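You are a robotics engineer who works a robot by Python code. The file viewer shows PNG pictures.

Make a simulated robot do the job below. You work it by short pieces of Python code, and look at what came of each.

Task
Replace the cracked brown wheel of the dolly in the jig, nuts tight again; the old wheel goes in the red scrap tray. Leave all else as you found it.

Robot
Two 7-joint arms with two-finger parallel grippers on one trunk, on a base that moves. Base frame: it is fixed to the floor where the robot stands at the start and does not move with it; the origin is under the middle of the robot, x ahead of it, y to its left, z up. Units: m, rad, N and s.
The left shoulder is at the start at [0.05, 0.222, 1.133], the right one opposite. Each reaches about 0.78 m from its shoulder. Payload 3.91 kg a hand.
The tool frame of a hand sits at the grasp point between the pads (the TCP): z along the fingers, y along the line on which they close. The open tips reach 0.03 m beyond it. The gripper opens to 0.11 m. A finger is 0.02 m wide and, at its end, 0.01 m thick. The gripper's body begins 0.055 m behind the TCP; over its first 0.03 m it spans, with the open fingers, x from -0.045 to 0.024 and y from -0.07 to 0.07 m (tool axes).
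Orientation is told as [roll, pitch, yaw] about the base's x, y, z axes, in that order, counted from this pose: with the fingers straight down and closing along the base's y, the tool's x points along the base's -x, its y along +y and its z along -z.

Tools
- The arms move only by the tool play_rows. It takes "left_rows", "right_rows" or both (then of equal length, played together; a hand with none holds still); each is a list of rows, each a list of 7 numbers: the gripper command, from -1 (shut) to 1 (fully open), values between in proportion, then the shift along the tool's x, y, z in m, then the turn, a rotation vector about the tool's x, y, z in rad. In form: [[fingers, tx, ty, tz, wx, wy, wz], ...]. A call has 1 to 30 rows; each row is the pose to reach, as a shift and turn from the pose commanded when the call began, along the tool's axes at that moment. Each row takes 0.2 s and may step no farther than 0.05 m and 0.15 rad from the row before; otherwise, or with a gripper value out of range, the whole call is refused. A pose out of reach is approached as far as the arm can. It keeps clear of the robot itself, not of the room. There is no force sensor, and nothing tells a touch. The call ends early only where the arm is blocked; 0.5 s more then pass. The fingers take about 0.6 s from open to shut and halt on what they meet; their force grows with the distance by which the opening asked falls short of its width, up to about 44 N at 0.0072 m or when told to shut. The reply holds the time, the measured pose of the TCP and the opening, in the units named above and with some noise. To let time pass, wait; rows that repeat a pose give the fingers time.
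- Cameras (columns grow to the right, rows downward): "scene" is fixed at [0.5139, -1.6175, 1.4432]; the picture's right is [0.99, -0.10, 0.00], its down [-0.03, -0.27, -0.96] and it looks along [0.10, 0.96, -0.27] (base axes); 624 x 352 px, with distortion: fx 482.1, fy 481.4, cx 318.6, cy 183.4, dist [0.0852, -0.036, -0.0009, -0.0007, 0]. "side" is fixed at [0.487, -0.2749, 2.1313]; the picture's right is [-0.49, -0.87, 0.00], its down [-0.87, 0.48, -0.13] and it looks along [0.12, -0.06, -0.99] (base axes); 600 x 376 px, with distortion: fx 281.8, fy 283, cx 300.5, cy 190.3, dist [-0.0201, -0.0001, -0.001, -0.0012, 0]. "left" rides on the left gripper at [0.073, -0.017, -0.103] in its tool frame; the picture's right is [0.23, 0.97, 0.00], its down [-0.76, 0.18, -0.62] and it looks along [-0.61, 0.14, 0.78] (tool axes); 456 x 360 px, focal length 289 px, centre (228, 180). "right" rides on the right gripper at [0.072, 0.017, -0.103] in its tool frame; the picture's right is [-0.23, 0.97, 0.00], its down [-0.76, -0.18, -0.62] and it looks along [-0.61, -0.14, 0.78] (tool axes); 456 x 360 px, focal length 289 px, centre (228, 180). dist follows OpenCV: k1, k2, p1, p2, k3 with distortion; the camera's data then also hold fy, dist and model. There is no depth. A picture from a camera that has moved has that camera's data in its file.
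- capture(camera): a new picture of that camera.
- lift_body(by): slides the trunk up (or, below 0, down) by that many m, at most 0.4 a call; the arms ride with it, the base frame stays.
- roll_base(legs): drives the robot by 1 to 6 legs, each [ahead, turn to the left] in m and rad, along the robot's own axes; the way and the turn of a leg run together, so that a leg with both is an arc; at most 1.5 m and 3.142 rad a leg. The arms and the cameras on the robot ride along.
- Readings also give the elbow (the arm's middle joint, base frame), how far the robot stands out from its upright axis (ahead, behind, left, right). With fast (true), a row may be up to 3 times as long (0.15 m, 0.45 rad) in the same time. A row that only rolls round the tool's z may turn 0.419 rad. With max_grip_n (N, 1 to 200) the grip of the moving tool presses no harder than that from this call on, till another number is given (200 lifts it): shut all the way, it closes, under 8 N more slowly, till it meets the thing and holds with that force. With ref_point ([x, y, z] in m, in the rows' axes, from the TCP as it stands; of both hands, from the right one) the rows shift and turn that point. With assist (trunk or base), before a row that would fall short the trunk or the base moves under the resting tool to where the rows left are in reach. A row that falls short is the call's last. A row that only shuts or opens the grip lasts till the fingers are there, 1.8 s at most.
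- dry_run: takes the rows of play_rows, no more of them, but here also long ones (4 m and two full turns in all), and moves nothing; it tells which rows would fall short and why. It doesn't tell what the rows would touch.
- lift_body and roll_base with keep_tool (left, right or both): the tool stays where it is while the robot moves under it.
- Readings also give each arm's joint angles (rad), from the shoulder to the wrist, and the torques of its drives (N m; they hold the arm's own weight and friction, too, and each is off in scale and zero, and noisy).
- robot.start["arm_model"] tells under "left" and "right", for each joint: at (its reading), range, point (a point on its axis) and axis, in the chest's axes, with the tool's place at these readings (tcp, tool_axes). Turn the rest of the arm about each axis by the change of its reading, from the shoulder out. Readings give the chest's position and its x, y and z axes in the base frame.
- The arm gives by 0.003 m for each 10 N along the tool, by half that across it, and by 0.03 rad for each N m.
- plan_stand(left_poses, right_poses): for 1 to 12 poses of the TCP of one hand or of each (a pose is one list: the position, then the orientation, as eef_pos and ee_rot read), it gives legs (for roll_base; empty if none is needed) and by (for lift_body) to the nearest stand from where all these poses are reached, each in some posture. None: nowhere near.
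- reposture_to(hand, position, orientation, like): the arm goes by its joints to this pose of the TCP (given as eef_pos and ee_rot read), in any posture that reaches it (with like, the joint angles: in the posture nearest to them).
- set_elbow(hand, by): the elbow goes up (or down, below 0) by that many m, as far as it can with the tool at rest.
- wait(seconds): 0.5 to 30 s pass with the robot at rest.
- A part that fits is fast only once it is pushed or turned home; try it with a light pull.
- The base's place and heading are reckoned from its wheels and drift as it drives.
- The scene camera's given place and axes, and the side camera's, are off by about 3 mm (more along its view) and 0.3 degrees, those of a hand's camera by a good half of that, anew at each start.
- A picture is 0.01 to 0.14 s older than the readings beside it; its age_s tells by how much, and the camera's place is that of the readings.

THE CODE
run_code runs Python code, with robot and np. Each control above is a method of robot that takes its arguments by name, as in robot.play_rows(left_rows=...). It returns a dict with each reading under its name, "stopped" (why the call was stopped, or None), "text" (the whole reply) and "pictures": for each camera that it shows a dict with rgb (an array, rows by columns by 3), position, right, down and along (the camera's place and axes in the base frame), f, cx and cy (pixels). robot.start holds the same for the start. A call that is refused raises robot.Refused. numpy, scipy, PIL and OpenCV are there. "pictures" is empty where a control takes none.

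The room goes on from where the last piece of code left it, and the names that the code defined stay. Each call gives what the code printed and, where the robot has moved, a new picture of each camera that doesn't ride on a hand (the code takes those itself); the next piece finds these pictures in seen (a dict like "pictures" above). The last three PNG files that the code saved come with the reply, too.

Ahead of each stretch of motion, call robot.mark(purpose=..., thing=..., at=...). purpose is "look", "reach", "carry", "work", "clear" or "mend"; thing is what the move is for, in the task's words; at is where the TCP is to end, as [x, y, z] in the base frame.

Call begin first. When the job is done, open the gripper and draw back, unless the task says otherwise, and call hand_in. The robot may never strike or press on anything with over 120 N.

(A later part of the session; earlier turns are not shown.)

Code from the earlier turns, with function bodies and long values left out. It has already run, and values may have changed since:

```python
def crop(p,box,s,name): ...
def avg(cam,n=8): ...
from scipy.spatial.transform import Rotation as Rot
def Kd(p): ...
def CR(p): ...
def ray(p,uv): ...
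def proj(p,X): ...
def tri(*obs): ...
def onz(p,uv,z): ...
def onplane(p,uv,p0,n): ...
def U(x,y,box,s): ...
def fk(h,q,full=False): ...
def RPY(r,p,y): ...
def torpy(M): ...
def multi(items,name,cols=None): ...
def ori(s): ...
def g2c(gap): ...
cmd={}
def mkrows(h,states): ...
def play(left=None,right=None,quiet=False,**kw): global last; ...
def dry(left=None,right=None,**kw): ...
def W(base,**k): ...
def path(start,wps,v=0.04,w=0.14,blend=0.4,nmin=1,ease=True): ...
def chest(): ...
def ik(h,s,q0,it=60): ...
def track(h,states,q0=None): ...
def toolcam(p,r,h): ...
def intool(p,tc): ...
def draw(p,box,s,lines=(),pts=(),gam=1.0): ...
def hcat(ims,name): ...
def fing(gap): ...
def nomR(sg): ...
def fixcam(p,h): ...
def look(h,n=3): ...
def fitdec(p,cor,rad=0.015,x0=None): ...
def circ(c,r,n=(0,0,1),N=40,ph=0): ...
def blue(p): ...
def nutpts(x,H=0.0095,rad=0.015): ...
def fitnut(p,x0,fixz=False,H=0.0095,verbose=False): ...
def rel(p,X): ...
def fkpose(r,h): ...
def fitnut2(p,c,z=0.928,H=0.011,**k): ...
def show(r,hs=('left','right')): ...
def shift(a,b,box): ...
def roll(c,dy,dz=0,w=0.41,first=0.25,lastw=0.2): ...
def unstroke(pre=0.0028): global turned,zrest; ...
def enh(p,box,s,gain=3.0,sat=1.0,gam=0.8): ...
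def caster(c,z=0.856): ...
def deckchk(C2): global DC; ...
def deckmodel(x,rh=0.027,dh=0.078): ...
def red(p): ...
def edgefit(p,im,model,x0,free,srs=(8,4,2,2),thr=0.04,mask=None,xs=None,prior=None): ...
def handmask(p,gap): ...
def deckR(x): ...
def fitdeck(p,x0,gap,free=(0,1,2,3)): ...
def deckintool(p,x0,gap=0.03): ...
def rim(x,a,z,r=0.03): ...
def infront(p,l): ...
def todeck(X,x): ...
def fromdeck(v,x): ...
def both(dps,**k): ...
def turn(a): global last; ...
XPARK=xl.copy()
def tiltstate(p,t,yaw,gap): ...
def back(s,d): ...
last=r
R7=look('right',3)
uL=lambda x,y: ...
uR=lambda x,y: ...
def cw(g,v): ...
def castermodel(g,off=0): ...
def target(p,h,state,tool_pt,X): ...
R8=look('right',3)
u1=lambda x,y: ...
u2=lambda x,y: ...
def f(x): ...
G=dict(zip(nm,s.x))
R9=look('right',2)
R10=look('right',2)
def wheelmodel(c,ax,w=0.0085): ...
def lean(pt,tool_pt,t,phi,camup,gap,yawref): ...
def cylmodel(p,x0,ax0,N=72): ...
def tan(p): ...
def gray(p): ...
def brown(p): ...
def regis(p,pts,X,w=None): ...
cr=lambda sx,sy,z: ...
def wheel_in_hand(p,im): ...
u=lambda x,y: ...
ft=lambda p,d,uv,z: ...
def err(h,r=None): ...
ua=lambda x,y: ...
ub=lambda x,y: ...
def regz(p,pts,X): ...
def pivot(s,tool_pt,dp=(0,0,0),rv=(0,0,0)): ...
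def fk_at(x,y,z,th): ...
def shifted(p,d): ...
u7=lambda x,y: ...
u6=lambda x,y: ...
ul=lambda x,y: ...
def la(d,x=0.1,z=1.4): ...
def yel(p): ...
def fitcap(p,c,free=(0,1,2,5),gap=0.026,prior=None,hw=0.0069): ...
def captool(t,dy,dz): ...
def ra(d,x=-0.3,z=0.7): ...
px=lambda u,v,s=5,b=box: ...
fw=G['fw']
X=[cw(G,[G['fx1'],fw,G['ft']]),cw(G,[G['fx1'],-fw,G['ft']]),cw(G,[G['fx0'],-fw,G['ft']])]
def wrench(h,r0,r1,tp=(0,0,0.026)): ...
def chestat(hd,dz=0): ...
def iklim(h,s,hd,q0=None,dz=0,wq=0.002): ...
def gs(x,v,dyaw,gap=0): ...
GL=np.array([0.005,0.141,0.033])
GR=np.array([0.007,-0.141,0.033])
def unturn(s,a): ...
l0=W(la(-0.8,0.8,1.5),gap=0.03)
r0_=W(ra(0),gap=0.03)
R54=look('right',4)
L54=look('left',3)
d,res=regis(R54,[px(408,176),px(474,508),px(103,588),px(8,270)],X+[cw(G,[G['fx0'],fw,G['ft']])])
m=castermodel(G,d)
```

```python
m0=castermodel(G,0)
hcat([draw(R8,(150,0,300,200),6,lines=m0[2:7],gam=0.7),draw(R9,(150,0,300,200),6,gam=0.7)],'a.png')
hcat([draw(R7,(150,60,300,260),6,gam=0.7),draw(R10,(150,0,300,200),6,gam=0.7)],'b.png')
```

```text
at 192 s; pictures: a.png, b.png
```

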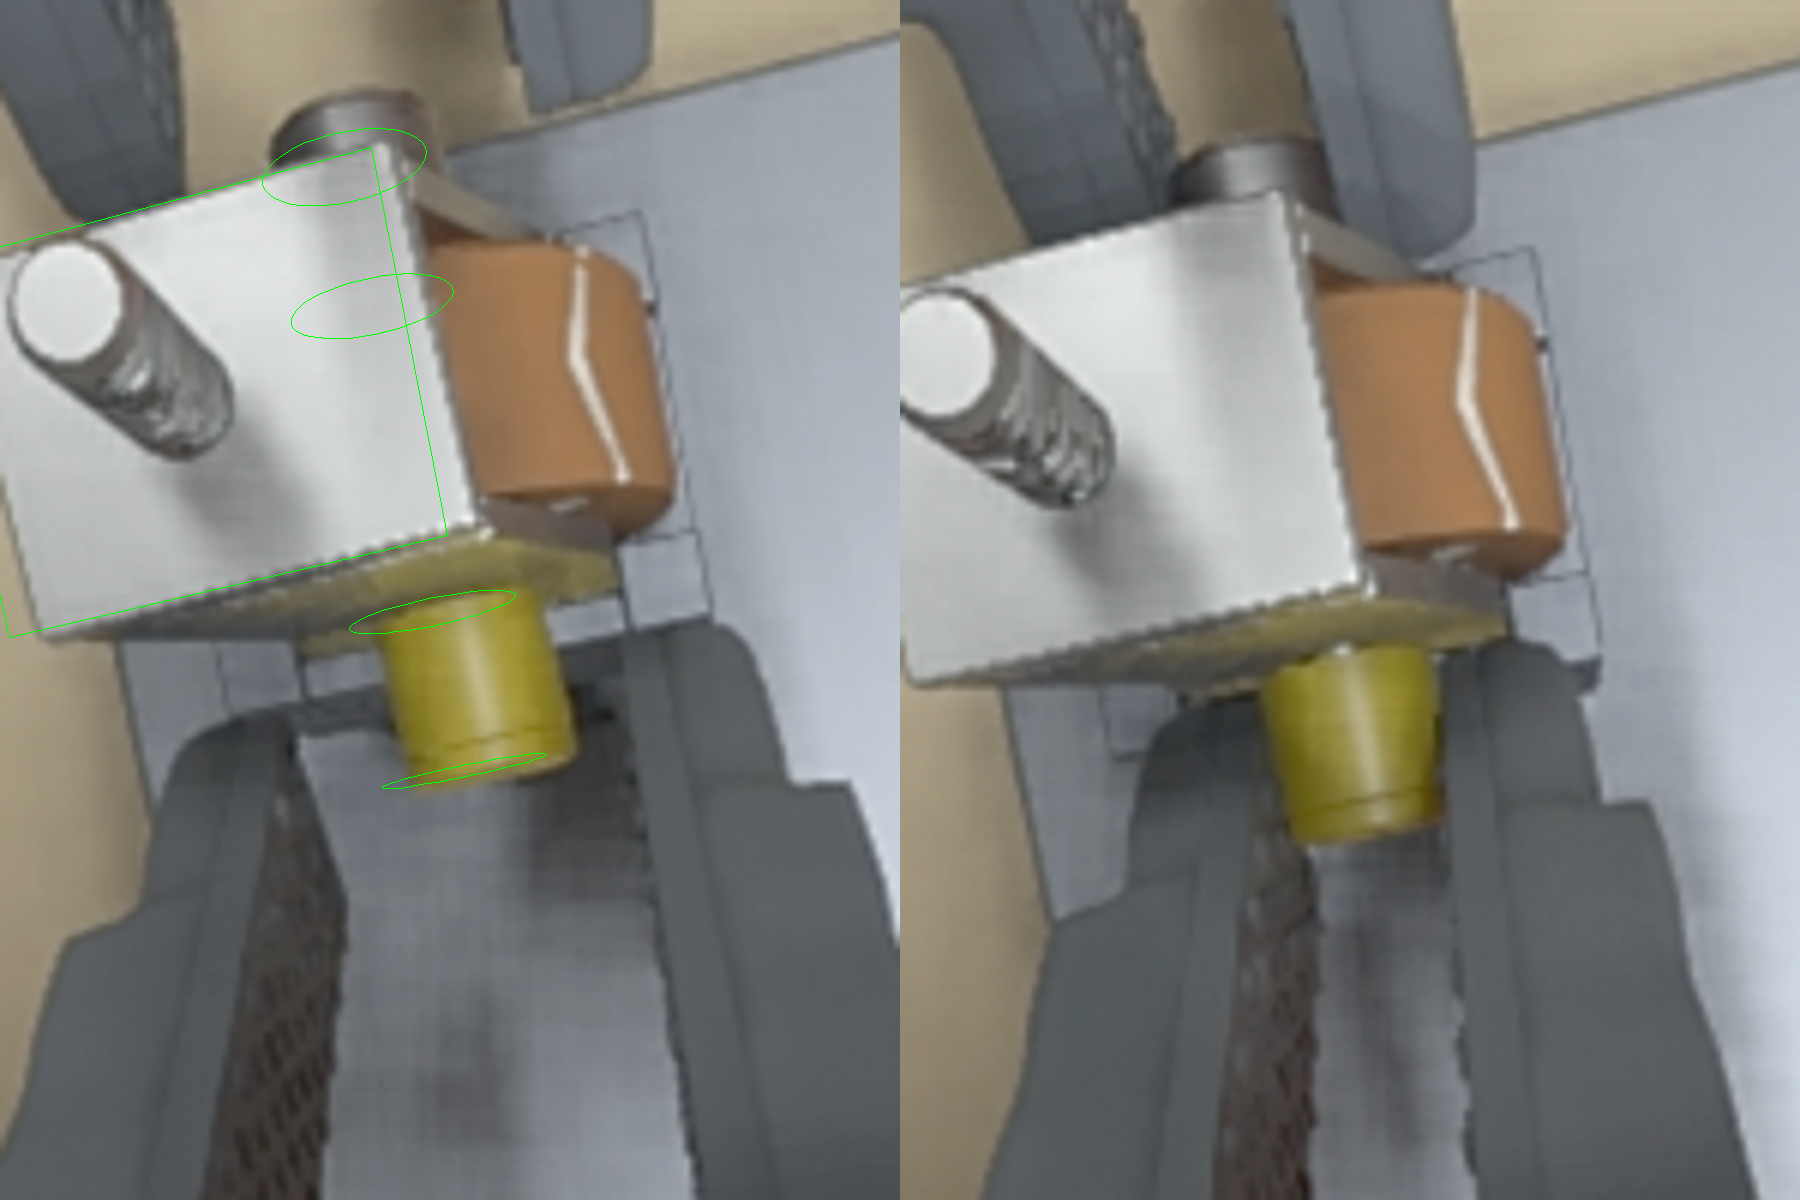

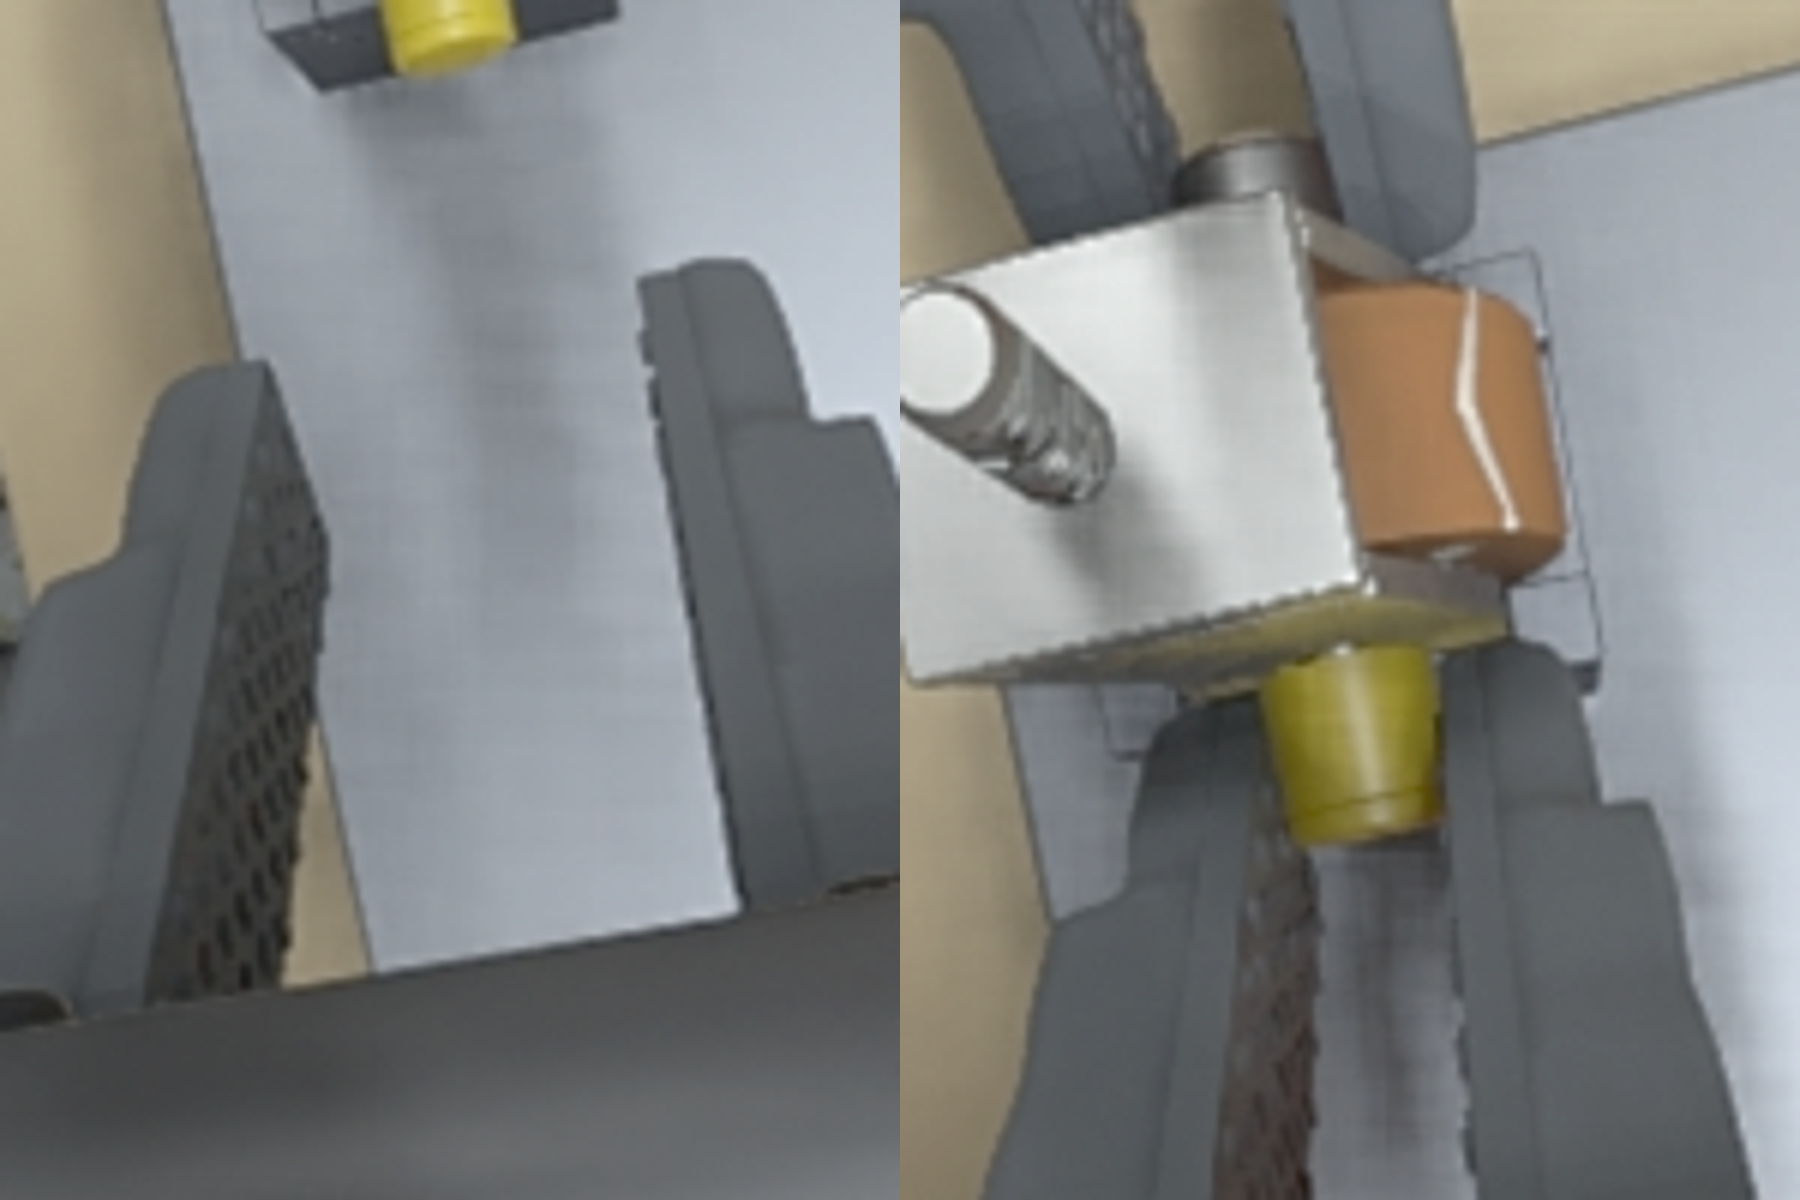

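```python
def sync(a,b):
    n=max(len(a),len(b));return n
a=0.66-0.344
upL=unturn(W(gs(XPARK,GL,np.pi,0.03),dz=0.06),a);upR=unturn(W(gs(XPARK,GR,0,0.03),dz=0.06),a)
l0=cmd['left'];r0_=cmd['right']
sr=path(r0_,[back(r0_,0.03),W(back(r0_,0.085),dx=0.02,dyaw=0.1),upR],v=0.04,w=0.145,blend=0.45)
sl=path(l0,[back(l0,0.03),W(back(l0,0.1),dz=0.01,a=-0.45),upL],v=0.04,blend=0.45,nmin=len(sr)-2)
robot.mark(purpose='reach',thing='dolly deck',at=gs(XPARK,GL,np.pi)[:3].tolist())
play(left=sl,right=sr)
turn(a)
L55=look('left',3);R55=look('right',3)
def deckov(p,x): return draw(p,(0,0,456,360),2,lines=deckmodel(x,0.0297,0.085)+[rim(x,0.145,0.02),rim(x,0.137,0.02)],gam=0.8)
hcat([deckov(L55,XPARK),deckov(R55,XPARK)],'a.png')
```

```text
left t 195.4 cmd [0.5838 0.2735 0.9648 0.     0.     3.621  0.03  ] 
    err mm [ 2.9 -0.1  1.6] fk [ 2.1 -1.3  1.6] rot err [ 0.006 -0.005  0.002] [ 0.005 -0.004  0.001] gap 0.03 
    q [1.868, 0.349, -1.958, 1.316, -1.23, 1.379, 1.016] tq [17.85, -1.19, 5.91, -1.26, 0.12, -0.05, -0.06]
right t 195.4 cmd [0.7157 0.0243 0.9649 0.     0.     0.4794 0.03  ] 
    err mm [1.8 0.  0.4] fk [ 2.  -0.6  0. ] rot err [ 0.001 -0.    -0.002] [ 0.002  0.002 -0.003] gap 0.0301 
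    q [1.518, 0.463, -1.372, 1.136, -1.686, 1.709, -2.613] tq [14.3, -0.37, 5.06, 0.46, 0.03, 0.08, -0.04]
turned 0.3115230077444404 [0.1268, 0.0018, 0.656] [0.1285, 0.0008, 1.128] None
left t 196.9 cmd [0.4786 0.3999 0.9648 0.     0.     3.9325 0.03  ] 
    err mm [ 2.2 -1.2  1.3] fk [ 2.5 -0.8  1.9] rot err [ 0.007 -0.003  0.004] [ 0.006 -0.002  0.003] gap 0.03 
    q [1.868, 0.349, -1.957, 1.316, -1.23, 1.379, 1.018] tq [17.34, -1.0, 5.59, -1.9, 0.13, 0.11, -0.09]
right t 196.9 cmd [0.6805 0.203  0.9649 0.     0.     0.7909 0.03  ] 
    err mm [ 2.3 -0.3  0.3] fk [ 2.5  0.2 -0.3] rot err [ 0.001  0.004 -0.005] [ 0.     0.004 -0.004] gap 0.0301 
    q [1.518, 0.461, -1.372, 1.131, -1.686, 1.71, -2.615] tq [13.8, 0.29, 5.41, 1.02, 0.13, -0.09, 0.0]
at 197 s; pictures: scene, side, a.png
```

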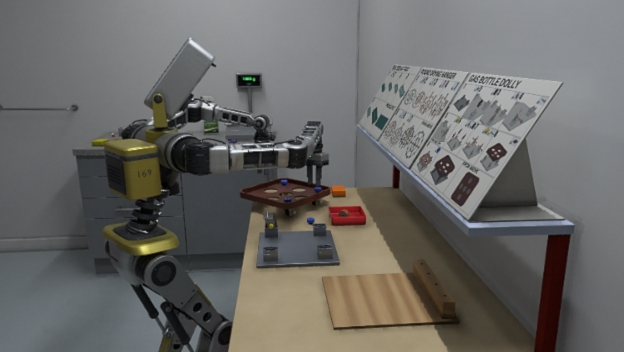

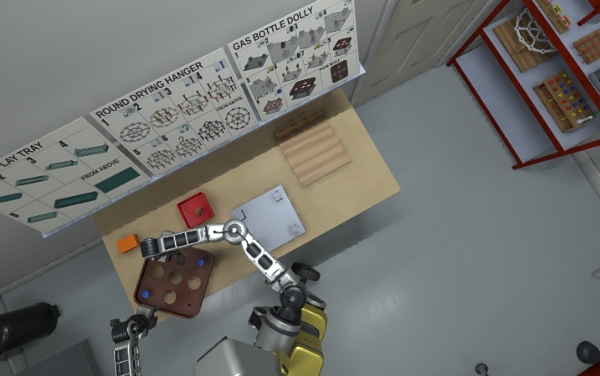

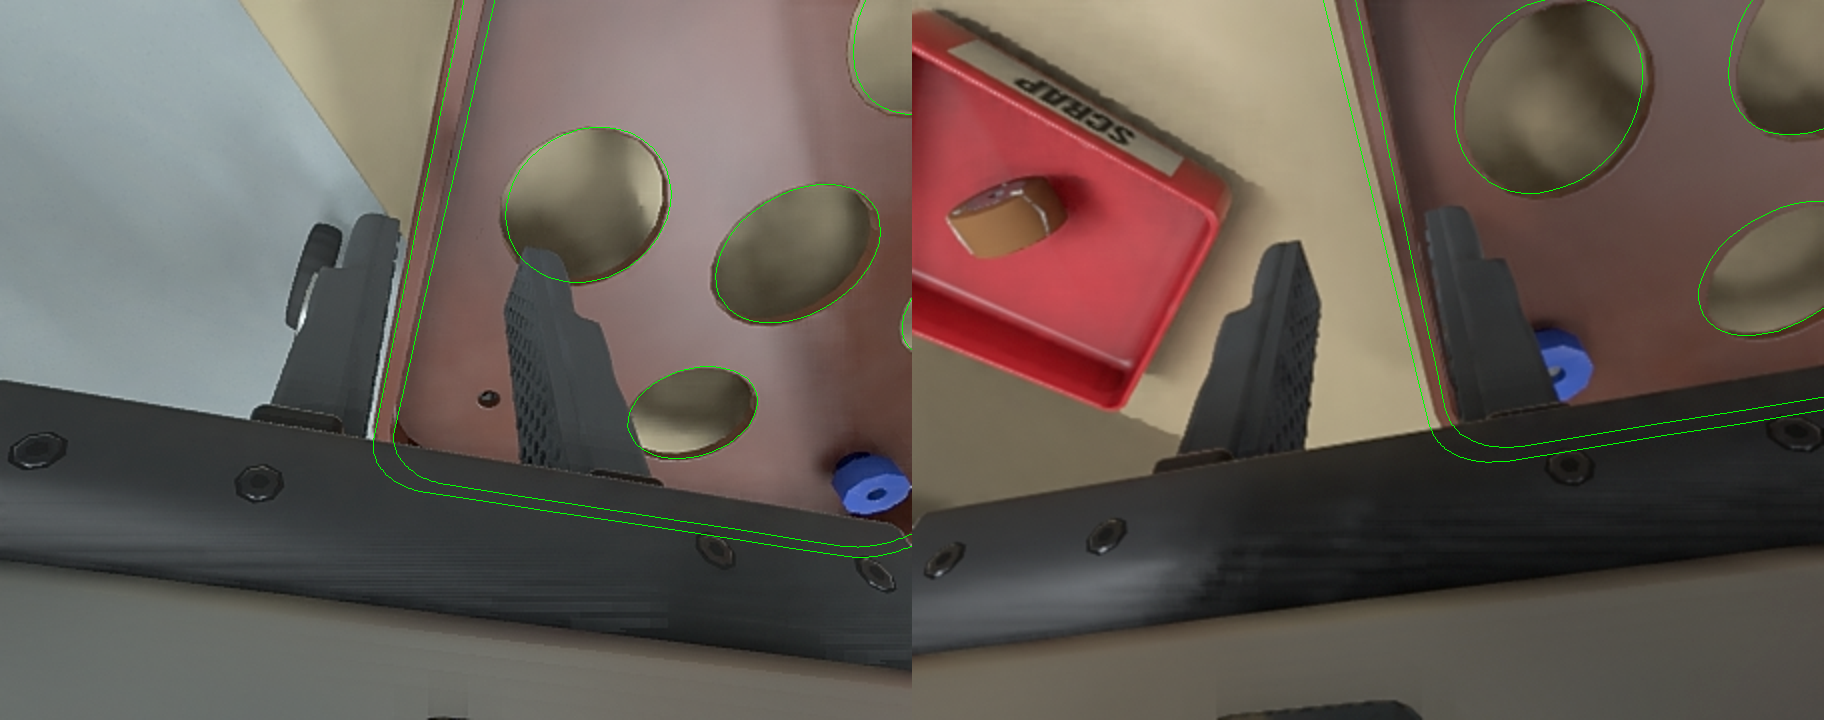

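```python
xl=fitdeck(L55,XPARK,0.03,free=(0,1,2,3));xr=fitdeck(R55,XPARK,0.03,free=(0,1,2,3));print(xl,xr,sep='\n')
xl6=fitdeck(L55,XPARK,0.03,free=(0,1,2,3,4,5));xr6=fitdeck(R55,XPARK,0.03,free=(0,1,2,3,4,5));print(xl6,xr6,sep='\n')
print(L55['P']-cmd['left'][:3],R55['P']-cmd['right'][:3])
def dk(p,x,box,s): return draw(p,box,s,lines=deckmodel(x,0.0297,0.085)+[rim(x,0.145,0.02),rim(x,0.137,0.02)],gam=0.7)
hcat([dk(L55,xl[0],(170,0,350,230),5),dk(R55,xr[0],(190,0,370,230),5)],'a.png')
```

```text
(array([ 0.5718,  0.3023,  0.8722,  0.7994,  0.0001, -0.0004,  0.0297,  0.085 ,  0.0044]), 0.34, 94)
(array([ 0.5727,  0.3043,  0.8731,  0.7975,  0.0001, -0.0004,  0.0297,  0.085 ,  0.0044]), 0.2, 69)
(array([0.5717, 0.3025, 0.8726, 0.8005, 0.0062, 0.0014, 0.0297, 0.085 , 0.0044]), 0.33, 94)
(array([ 0.5726,  0.3043,  0.8723,  0.7965, -0.0018, -0.014 ,  0.0297,  0.085 ,  0.0044]), 0.16, 70)
[ 0.0001 -0.0024  0.003 ] [0.0016 0.0013 0.0013]
at 197 s; pictures: a.png
```

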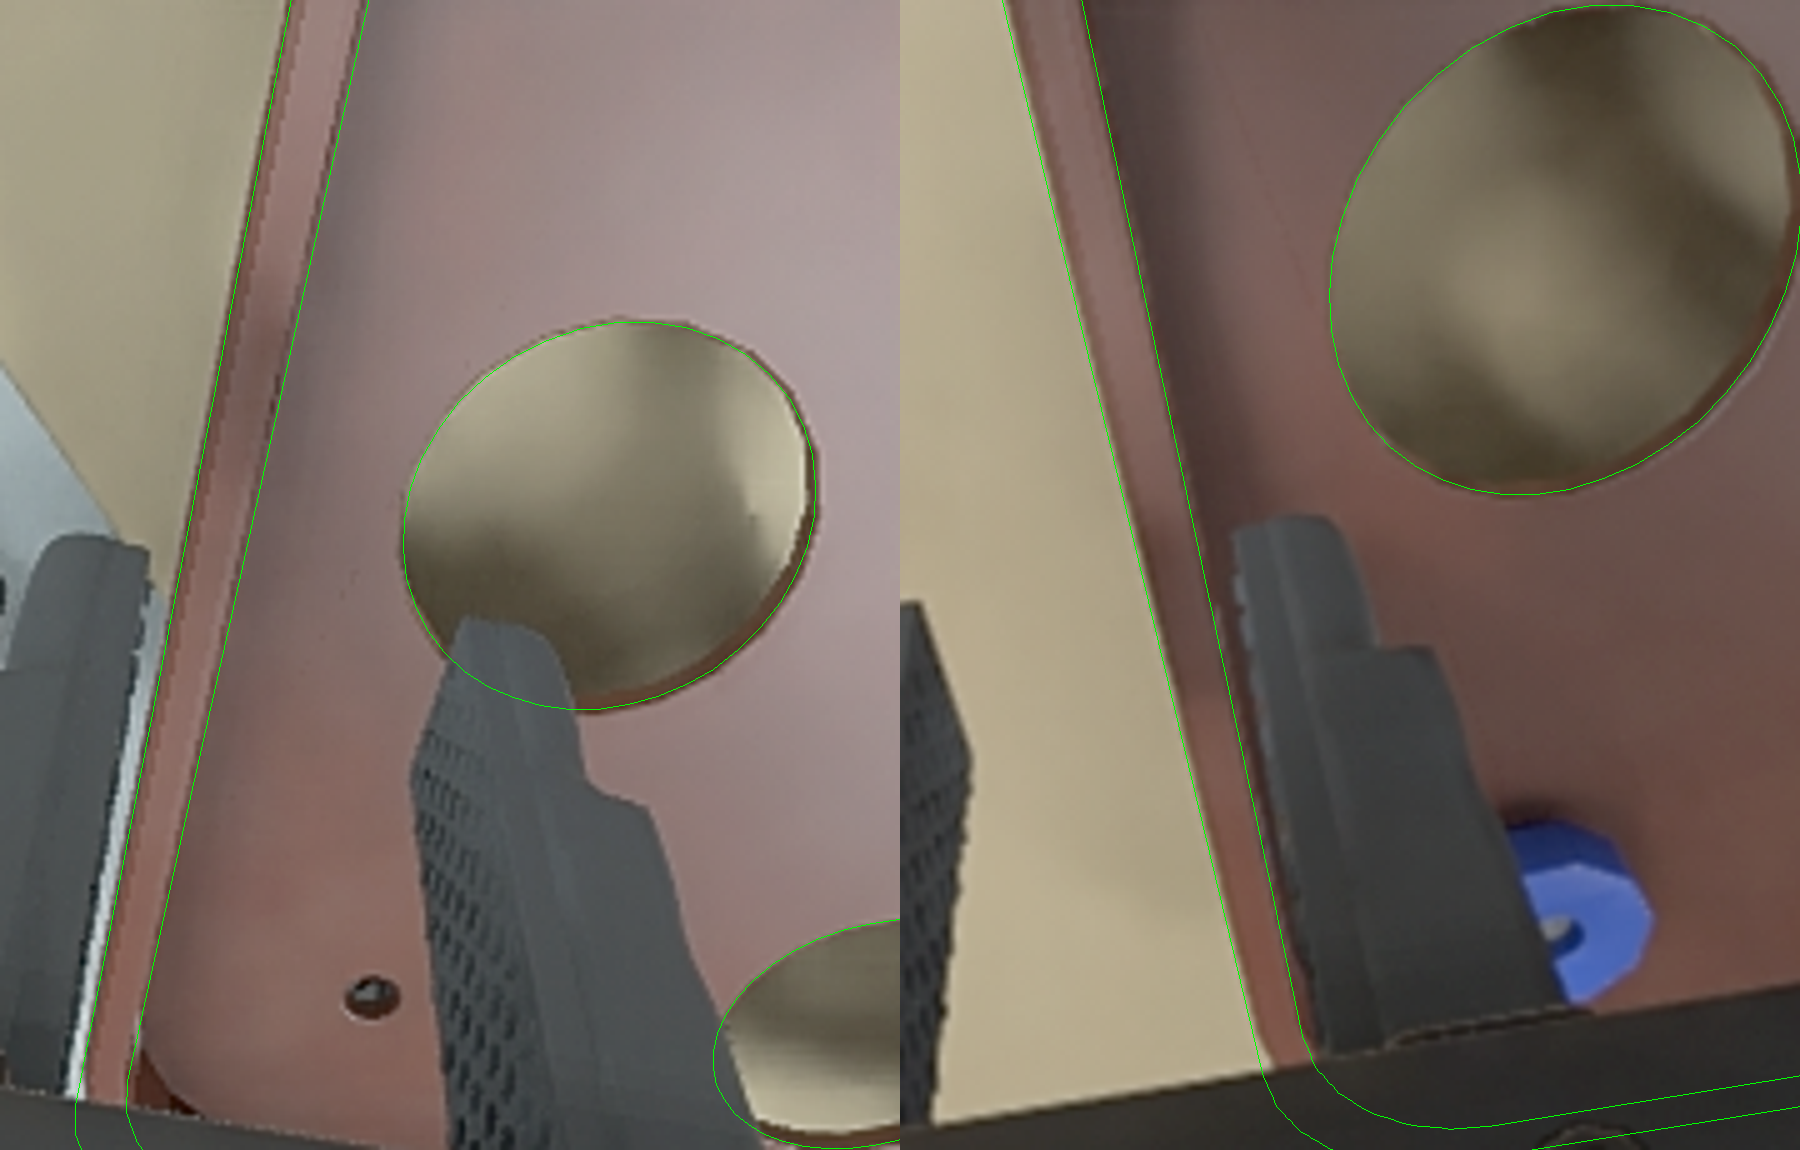

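```python
pxl=lambda u,v:px(u,v,5,(170,0,350,230))
hole=todeck(onz(L55,pxl(372,997),xl[0][2]),xl[0]);print('NL hole in deck',hole)
XP=XPARK.copy();XP[:4]=[0.5737,0.3033,0.8714,0.798];XP[4:6]=0
gl=gs(XP,GL,np.pi,0.03);gr=gs(XP,GR,0,0.03)
gl[0]-=0.001;gr[0]-=0.001
robot.mark(purpose='reach',thing='dolly deck',at=gl[:3].tolist())
sl=path(cmd['left'],[gl],v=0.02);sr=path(cmd['right'],[gr],v=0.02,nmin=len(sl))
play(left=sl+[W(gl,gap=0)],right=sr+[W(gr,gap=0)])
T0=last
L56=look('left',3);R56=look('right',3)
xl=fitdeck(L56,XP,0.008,free=(0,1,2,3));xr=fitdeck(R56,XP,0.008,free=(0,1,2,3));print(xl,xr,sep='\n')
print(todeck(L56['P'],xl[0]),todeck(R56['P'],xr[0]))
hcat([deckov(L56,xl[0]),deckov(R56,xr[0])],'a.png')
```

```text
NL hole in deck [-0.0954  0.0951  0.    ]
left t 198.5 cmd [0.4752 0.4053 0.9044 0.     0.     3.9396 0.    ] 
    err mm [0.8 0.4 2.7] fk [ 1.1 -0.5  1.9] rot err [ 0.005 -0.001  0.003] [ 0.007 -0.     0.004] gap 0.0073 
    q [1.766, 0.356, -2.0, 1.325, -1.302, 1.276, 1.035] tq [17.5, -1.0, 6.24, -1.03, 0.19, -0.33, -0.14]
right t 198.5 cmd [0.6785 0.2099 0.9044 0.     0.     0.798  0.    ] 
    err mm [1.5 0.  0.6] fk [2.6 0.2 0.8] rot err [-0.001  0.004 -0.   ] [-0.001  0.003 -0.003] gap 0.0076 
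    q [1.424, 0.44, -1.41, 1.105, -1.731, 1.6, -2.628] tq [14.51, -0.93, 5.3, 1.56, 0.36, -0.17, 0.03]
(array([0.572 , 0.3064, 0.8753, 0.8053, 0.    , 0.    , 0.0297, 0.085 , 0.0044]), 0.66, 45)
(array([0.5727, 0.3029, 0.87  , 0.812 , 0.    , 0.    , 0.0297, 0.085 , 0.0044]), 0.18, 42)
[0.0034 0.139  0.0318] [ 0.0071 -0.1412  0.0338]
at 199 s; pictures: scene, side, a.png
```

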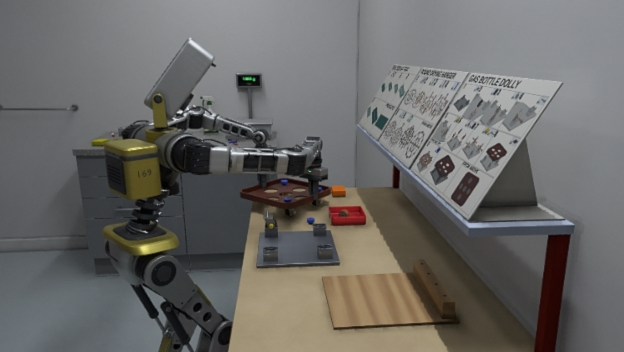

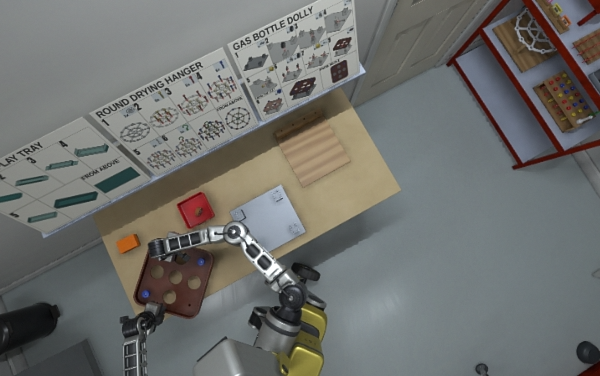

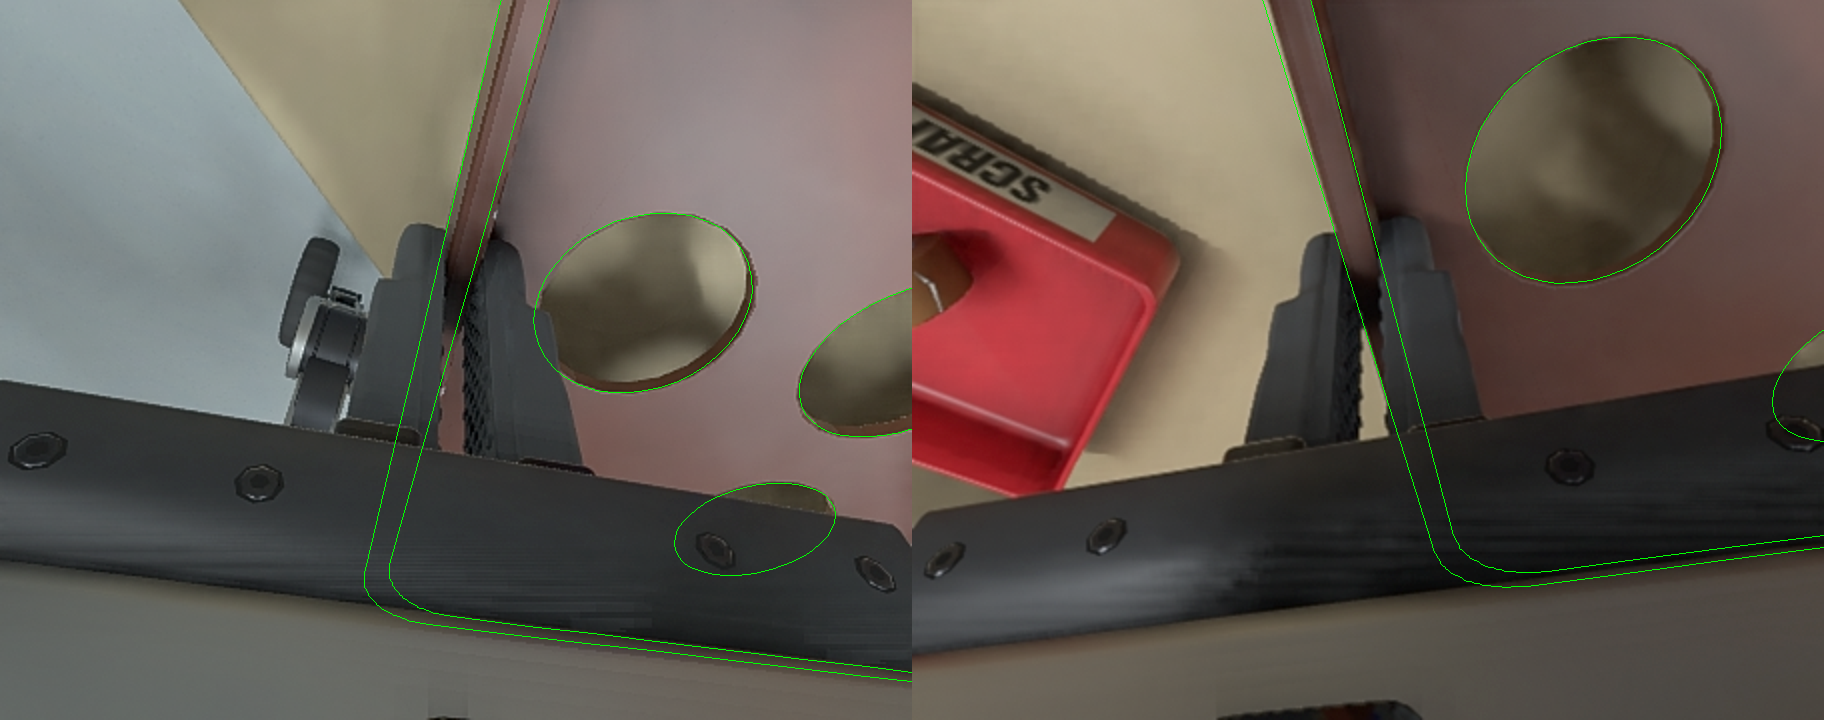

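```python
REF={h:cmd[h].copy() for h in cmd};XREF=XP.copy()
def holdat(v):
    "v = x,y,z,yaw of the deck (and roll about its x) -> both commands"
    d=v[3]-XREF[3];Rz=Rot.from_rotvec([0,0,d]).as_matrix();o={}
    for h in REF:
        s=REF[h].copy();s[:3]=Rz@(s[:3]-XREF[:3])+np.array(v[:3]);s[5]+=d;o[h]=s
    return o
def decknow():
    d=cmd['left'][5]-REF['left'][5];Rz=Rot.from_rotvec([0,0,d]).as_matrix()
    c=np.mean([cmd[h][:3]-Rz@(REF[h][:3]-XREF[:3]) for h in REF],0);return np.r_[c,XREF[3]+d]
def deckpath(wps,**k):
    f=lambda v:np.array([v[0],v[1],v[2],0,0,v[3],0])
    st=path(f(decknow()),[f(v) for v in wps],**k);H=[holdat([s[0],s[1],s[2],s[5]]) for s in st]
    return dict(left=[x['left'] for x in H],right=[x['right'] for x in H])
v0=decknow();print(v0)
o=np.array([0.1289,0.0012]);a=0.656
c2=Rot.from_rotvec([0,0,a]).as_matrix()[:2,:2]@(np.array([0.535,-0.01])-o)+o
VPRE=np.r_[c2,0.997,-0.015+a];print(VPRE)
robot.mark(purpose='carry',thing='dolly deck',at=holdat(VPRE)['left'][:3].tolist())
play(**deckpath([v0+[0,0,0.02,0]],v=0.008))
print(wrench('left',T0,last,(0,0,0.02)),wrench('right',T0,last,(0,0,0.02)))
L57=look('left',3);R57=look('right',3)
x0=XP.copy();x0[2]+=0.018
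xl=fitdeck(L57,x0,0.008,free=(0,1,2,3));xr=fitdeck(R57,x0,0.008,free=(0,1,2,3));print(xl,xr,sep='\n')
print(todeck(L57['P'],xl[0]),todeck(R57['P'],xr[0]))
hcat([deckov(L57,xl[0]),deckov(R57,xr[0])],'a.png')
```

```text
[0.5737 0.3033 0.8714 0.798 ]
[0.4575 0.24   0.997  0.641 ]
left t 199.7 cmd [0.4752 0.4053 0.9244 0.     0.     3.9396 0.    ] 
    err mm [ 1.3 -0.2  1.2] fk [1.9 0.1 1.2] rot err [0.006 0.001 0.001] [0.008 0.002 0.002] gap 0.0073 
    q [1.798, 0.36, -1.983, 1.326, -1.283, 1.314, 1.028] tq [19.93, -1.37, 8.01, -1.48, 0.37, -0.63, -0.04]
right t 199.7 cmd [0.6785 0.2099 0.9244 0.     0.     0.798  0.    ] 
    err mm [1.9 0.1 0.1] fk [ 2.6  0.2 -1.8] rot err [-0.001  0.006 -0.002] [-0.001  0.006 -0.003] gap 0.0076 
    q [1.452, 0.443, -1.398, 1.112, -1.716, 1.634, -2.625] tq [16.39, -1.82, 6.42, 1.49, 0.56, -0.16, -0.02]
(array([ 1.2, -1. ,  5. ]), array([ 0. ,  0.1, -0.1, -0.2,  0. , -0. ,  0.1])) (array([-0.8,  0.3,  3.8]), array([ 0. , -0.5,  0.1, -0.5,  0. ,  0. , -0.1]))
(array([0.5739, 0.3035, 0.892 , 0.8046, 0.    , 0.    , 0.0297, 0.085 , 0.0044]), 0.29, 48)
(array([0.5741, 0.3029, 0.8895, 0.7862, 0.    , 0.    , 0.0297, 0.085 , 0.0044]), 0.21, 43)
[0.0045 0.1405 0.0344] [ 0.0085 -0.141   0.0331]
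at 201 s; pictures: scene, side, a.png
```

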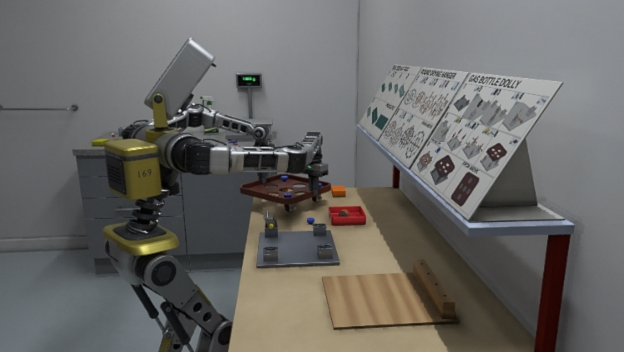

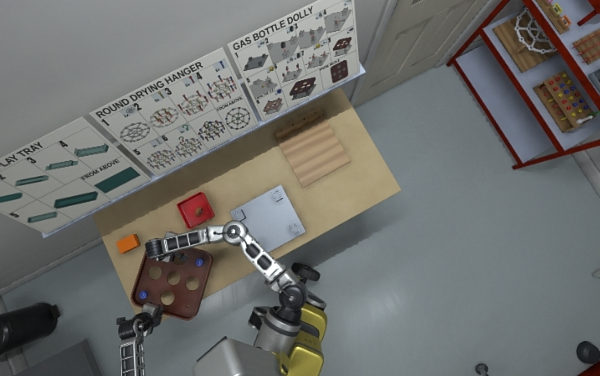

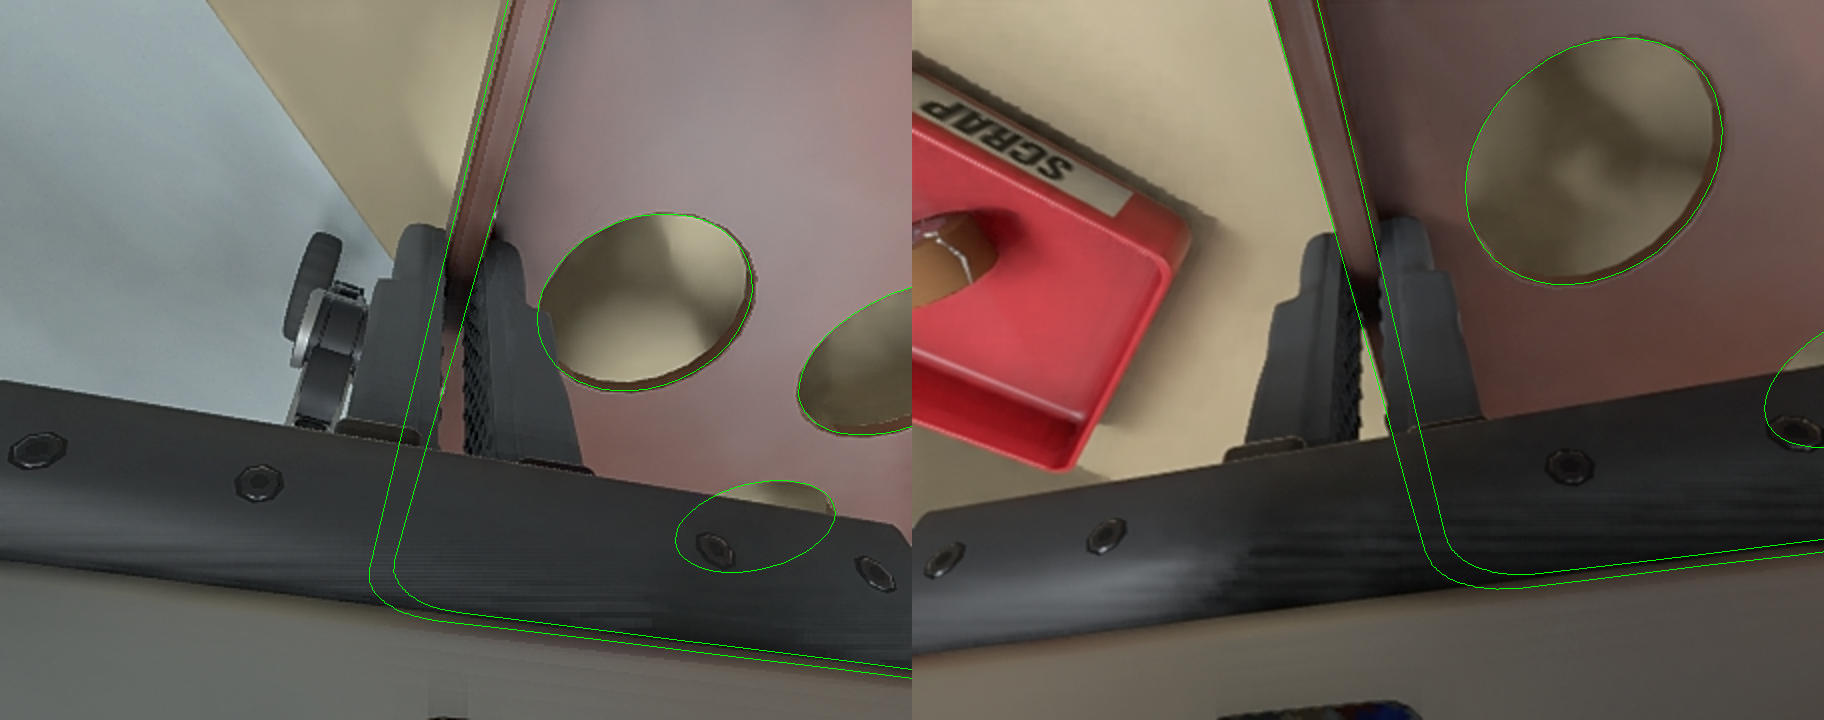

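```python
v1=decknow()
P_=deckpath([v1+[-0.01,-0.005,0.05,-0.015],VPRE],v=0.025,w=0.06)
print(len(P_['left']),dry(**P_))
play(**P_)
turn(-0.656)
print(decknow())
L58=look('left',4);R58=look('right',4)
hcat([draw(L58,(0,0,456,360),2,gam=0.8),draw(R58,(0,0,456,360),2,gam=0.8)],'a.png')
```

```text
9 every row is in reach
left t 206.5 cmd [0.3762 0.3562 1.03   0.     0.     3.7826 0.    ] 
    err mm [ 2.  -0.1  1.4] fk [2.  0.2 1.1] rot err [ 0.005 -0.004 -0.   ] [ 0.005 -0.003  0.001] gap 0.0073 
    q [2.087, 0.62, -1.901, 1.841, -1.18, 1.452, 1.114] tq [15.99, -2.81, 7.84, -2.1, 0.42, -0.36, -0.02]
right t 206.5 cmd [0.5465 0.1314 1.03   0.     0.     0.641  0.    ] 
    err mm [ 2.   0.  -0.4] fk [ 1.7  0.2 -0.7] rot err [-0.003  0.001 -0.004] [-0.001  0.003 -0.004] gap 0.0076 
    q [1.677, 0.723, -1.396, 1.871, -1.417, 1.78, -1.951] tq [11.9, -0.52, 7.33, -0.35, 0.17, -0.49, 0.13]
turned -0.6420401927936633 [0.129, -0.0005, 0.013] [0.1287, 0.001, 1.1282] None
left t 208.9 cmd [0.5394 0.1369 1.03   0.     0.     3.1406 0.    ] 
    err mm [ 2.3 -1.   0.6] fk [ 2.3 -1.7  0.9] rot err [ 0.002 -0.005  0.   ] [ 0.002 -0.008 -0.002] gap 0.0073 
    q [2.086, 0.618, -1.901, 1.84, -1.182, 1.45, 1.112] tq [15.49, -2.43, 7.58, -2.17, 0.41, -0.45, -0.09]
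right t 208.9 cmd [ 0.5411 -0.1451  1.03    0.      0.     -0.001   0.    ] 
    err mm [ 2.1 -1.2 -1.5] fk [ 2.1 -0.9 -1. ] rot err [-0.002  0.005 -0.004] [-0.001  0.003 -0.003] gap 0.0076 
    q [1.676, 0.721, -1.396, 1.868, -1.419, 1.782, -1.953] tq [12.63, -1.21, 7.27, -0.65, 0.15, -0.55, 0.09]
[ 0.535  -0.0048  0.997  -0.001 ]
at 211 s; pictures: scene, side, a.png
```

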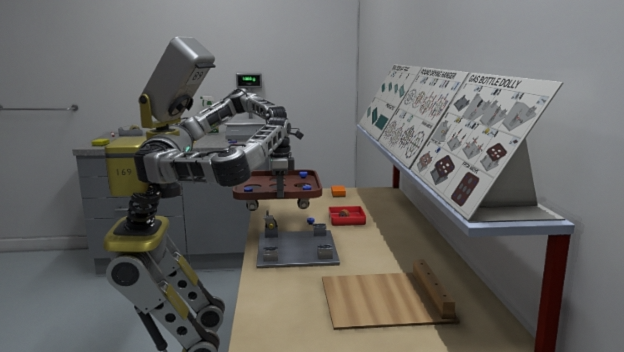

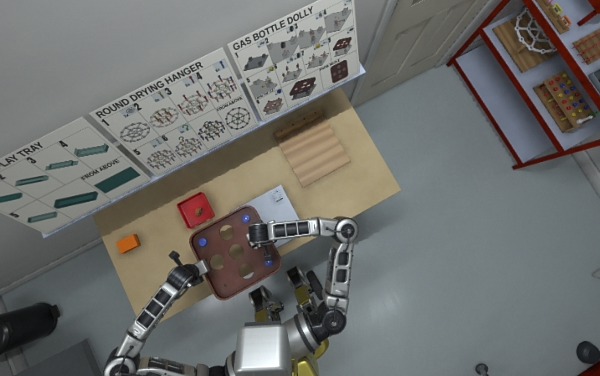

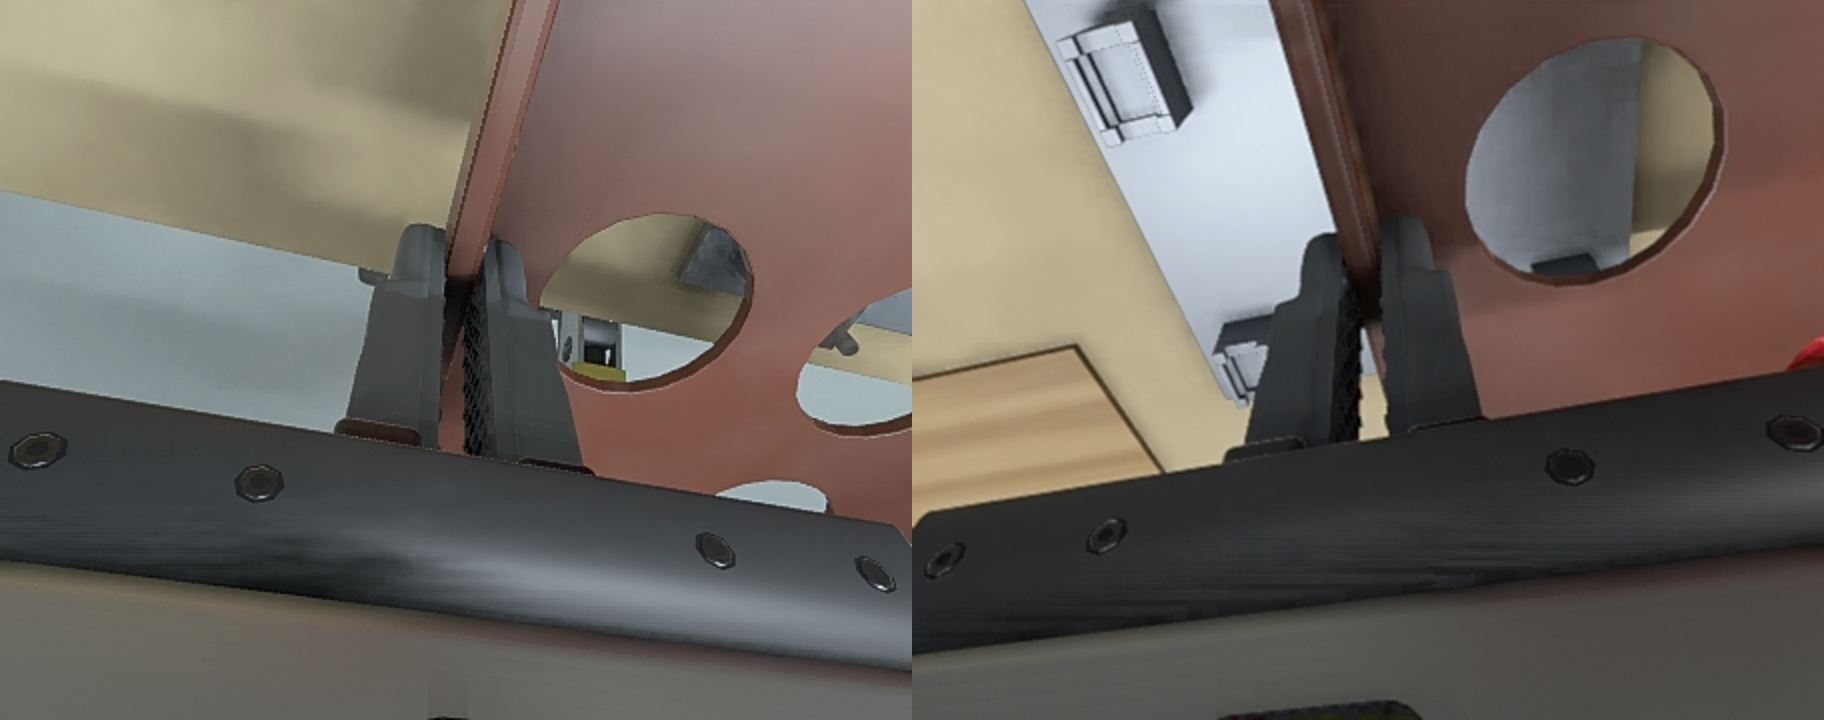

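```python
R58=look('right',8);L58=look('left',8)
JG=np.array([0.5945,-0.157,0.8722,-0.015])
def jw(j,v): return j[:3]+np.array(v,float)@Rot.from_rotvec([0,0,j[3]]).as_matrix().T
SX=0.0126
def crad(sx,sy): return np.array([0.095*sx+SX,0.095*sy,0])
def jigmodel(j):
    o=[]
    for sx in(-1,1):
        for sy in(-1,1):
            for z in(G['zt'],G['zb']):
                o.append(jw(j,[crad(sx,sy)+[p_*G['a'],q_*G['b'],z] for p_,q_ in[(1,1),(1,-1),(-1,-1),(-1,1),(1,1)]]))
    o.append(jw(j,[[p_*0.124,q_*0.134,G['zb']] for p_,q_ in[(1,1),(1,-1),(-1,-1),(-1,1),(1,1)]]))
    o+=[jw(j,circ([-0.095,0.095,z],0.0036)) for z in(G['ft'],G['sz'])]
    return o
hcat([draw(R58,(55,0,155,90),10,lines=jigmodel(JG),gam=1.2),draw(R58,(130,140,210,230),10,lines=jigmodel(JG),gam=1.2)],'a.png')
hcat([draw(R58,(55,0,155,90),10,gam=1.2),draw(R58,(130,140,210,230),10,gam=1.2)],'b.png')
hcat([draw(L58,(320,100,456,190),7,lines=jigmodel(JG),gam=0.7),draw(R58,(270,10,400,150),6,lines=jigmodel(JG),gam=0.7)],'c.png')
```

```text
at 218 s; pictures: a.png, b.png, c.png
```

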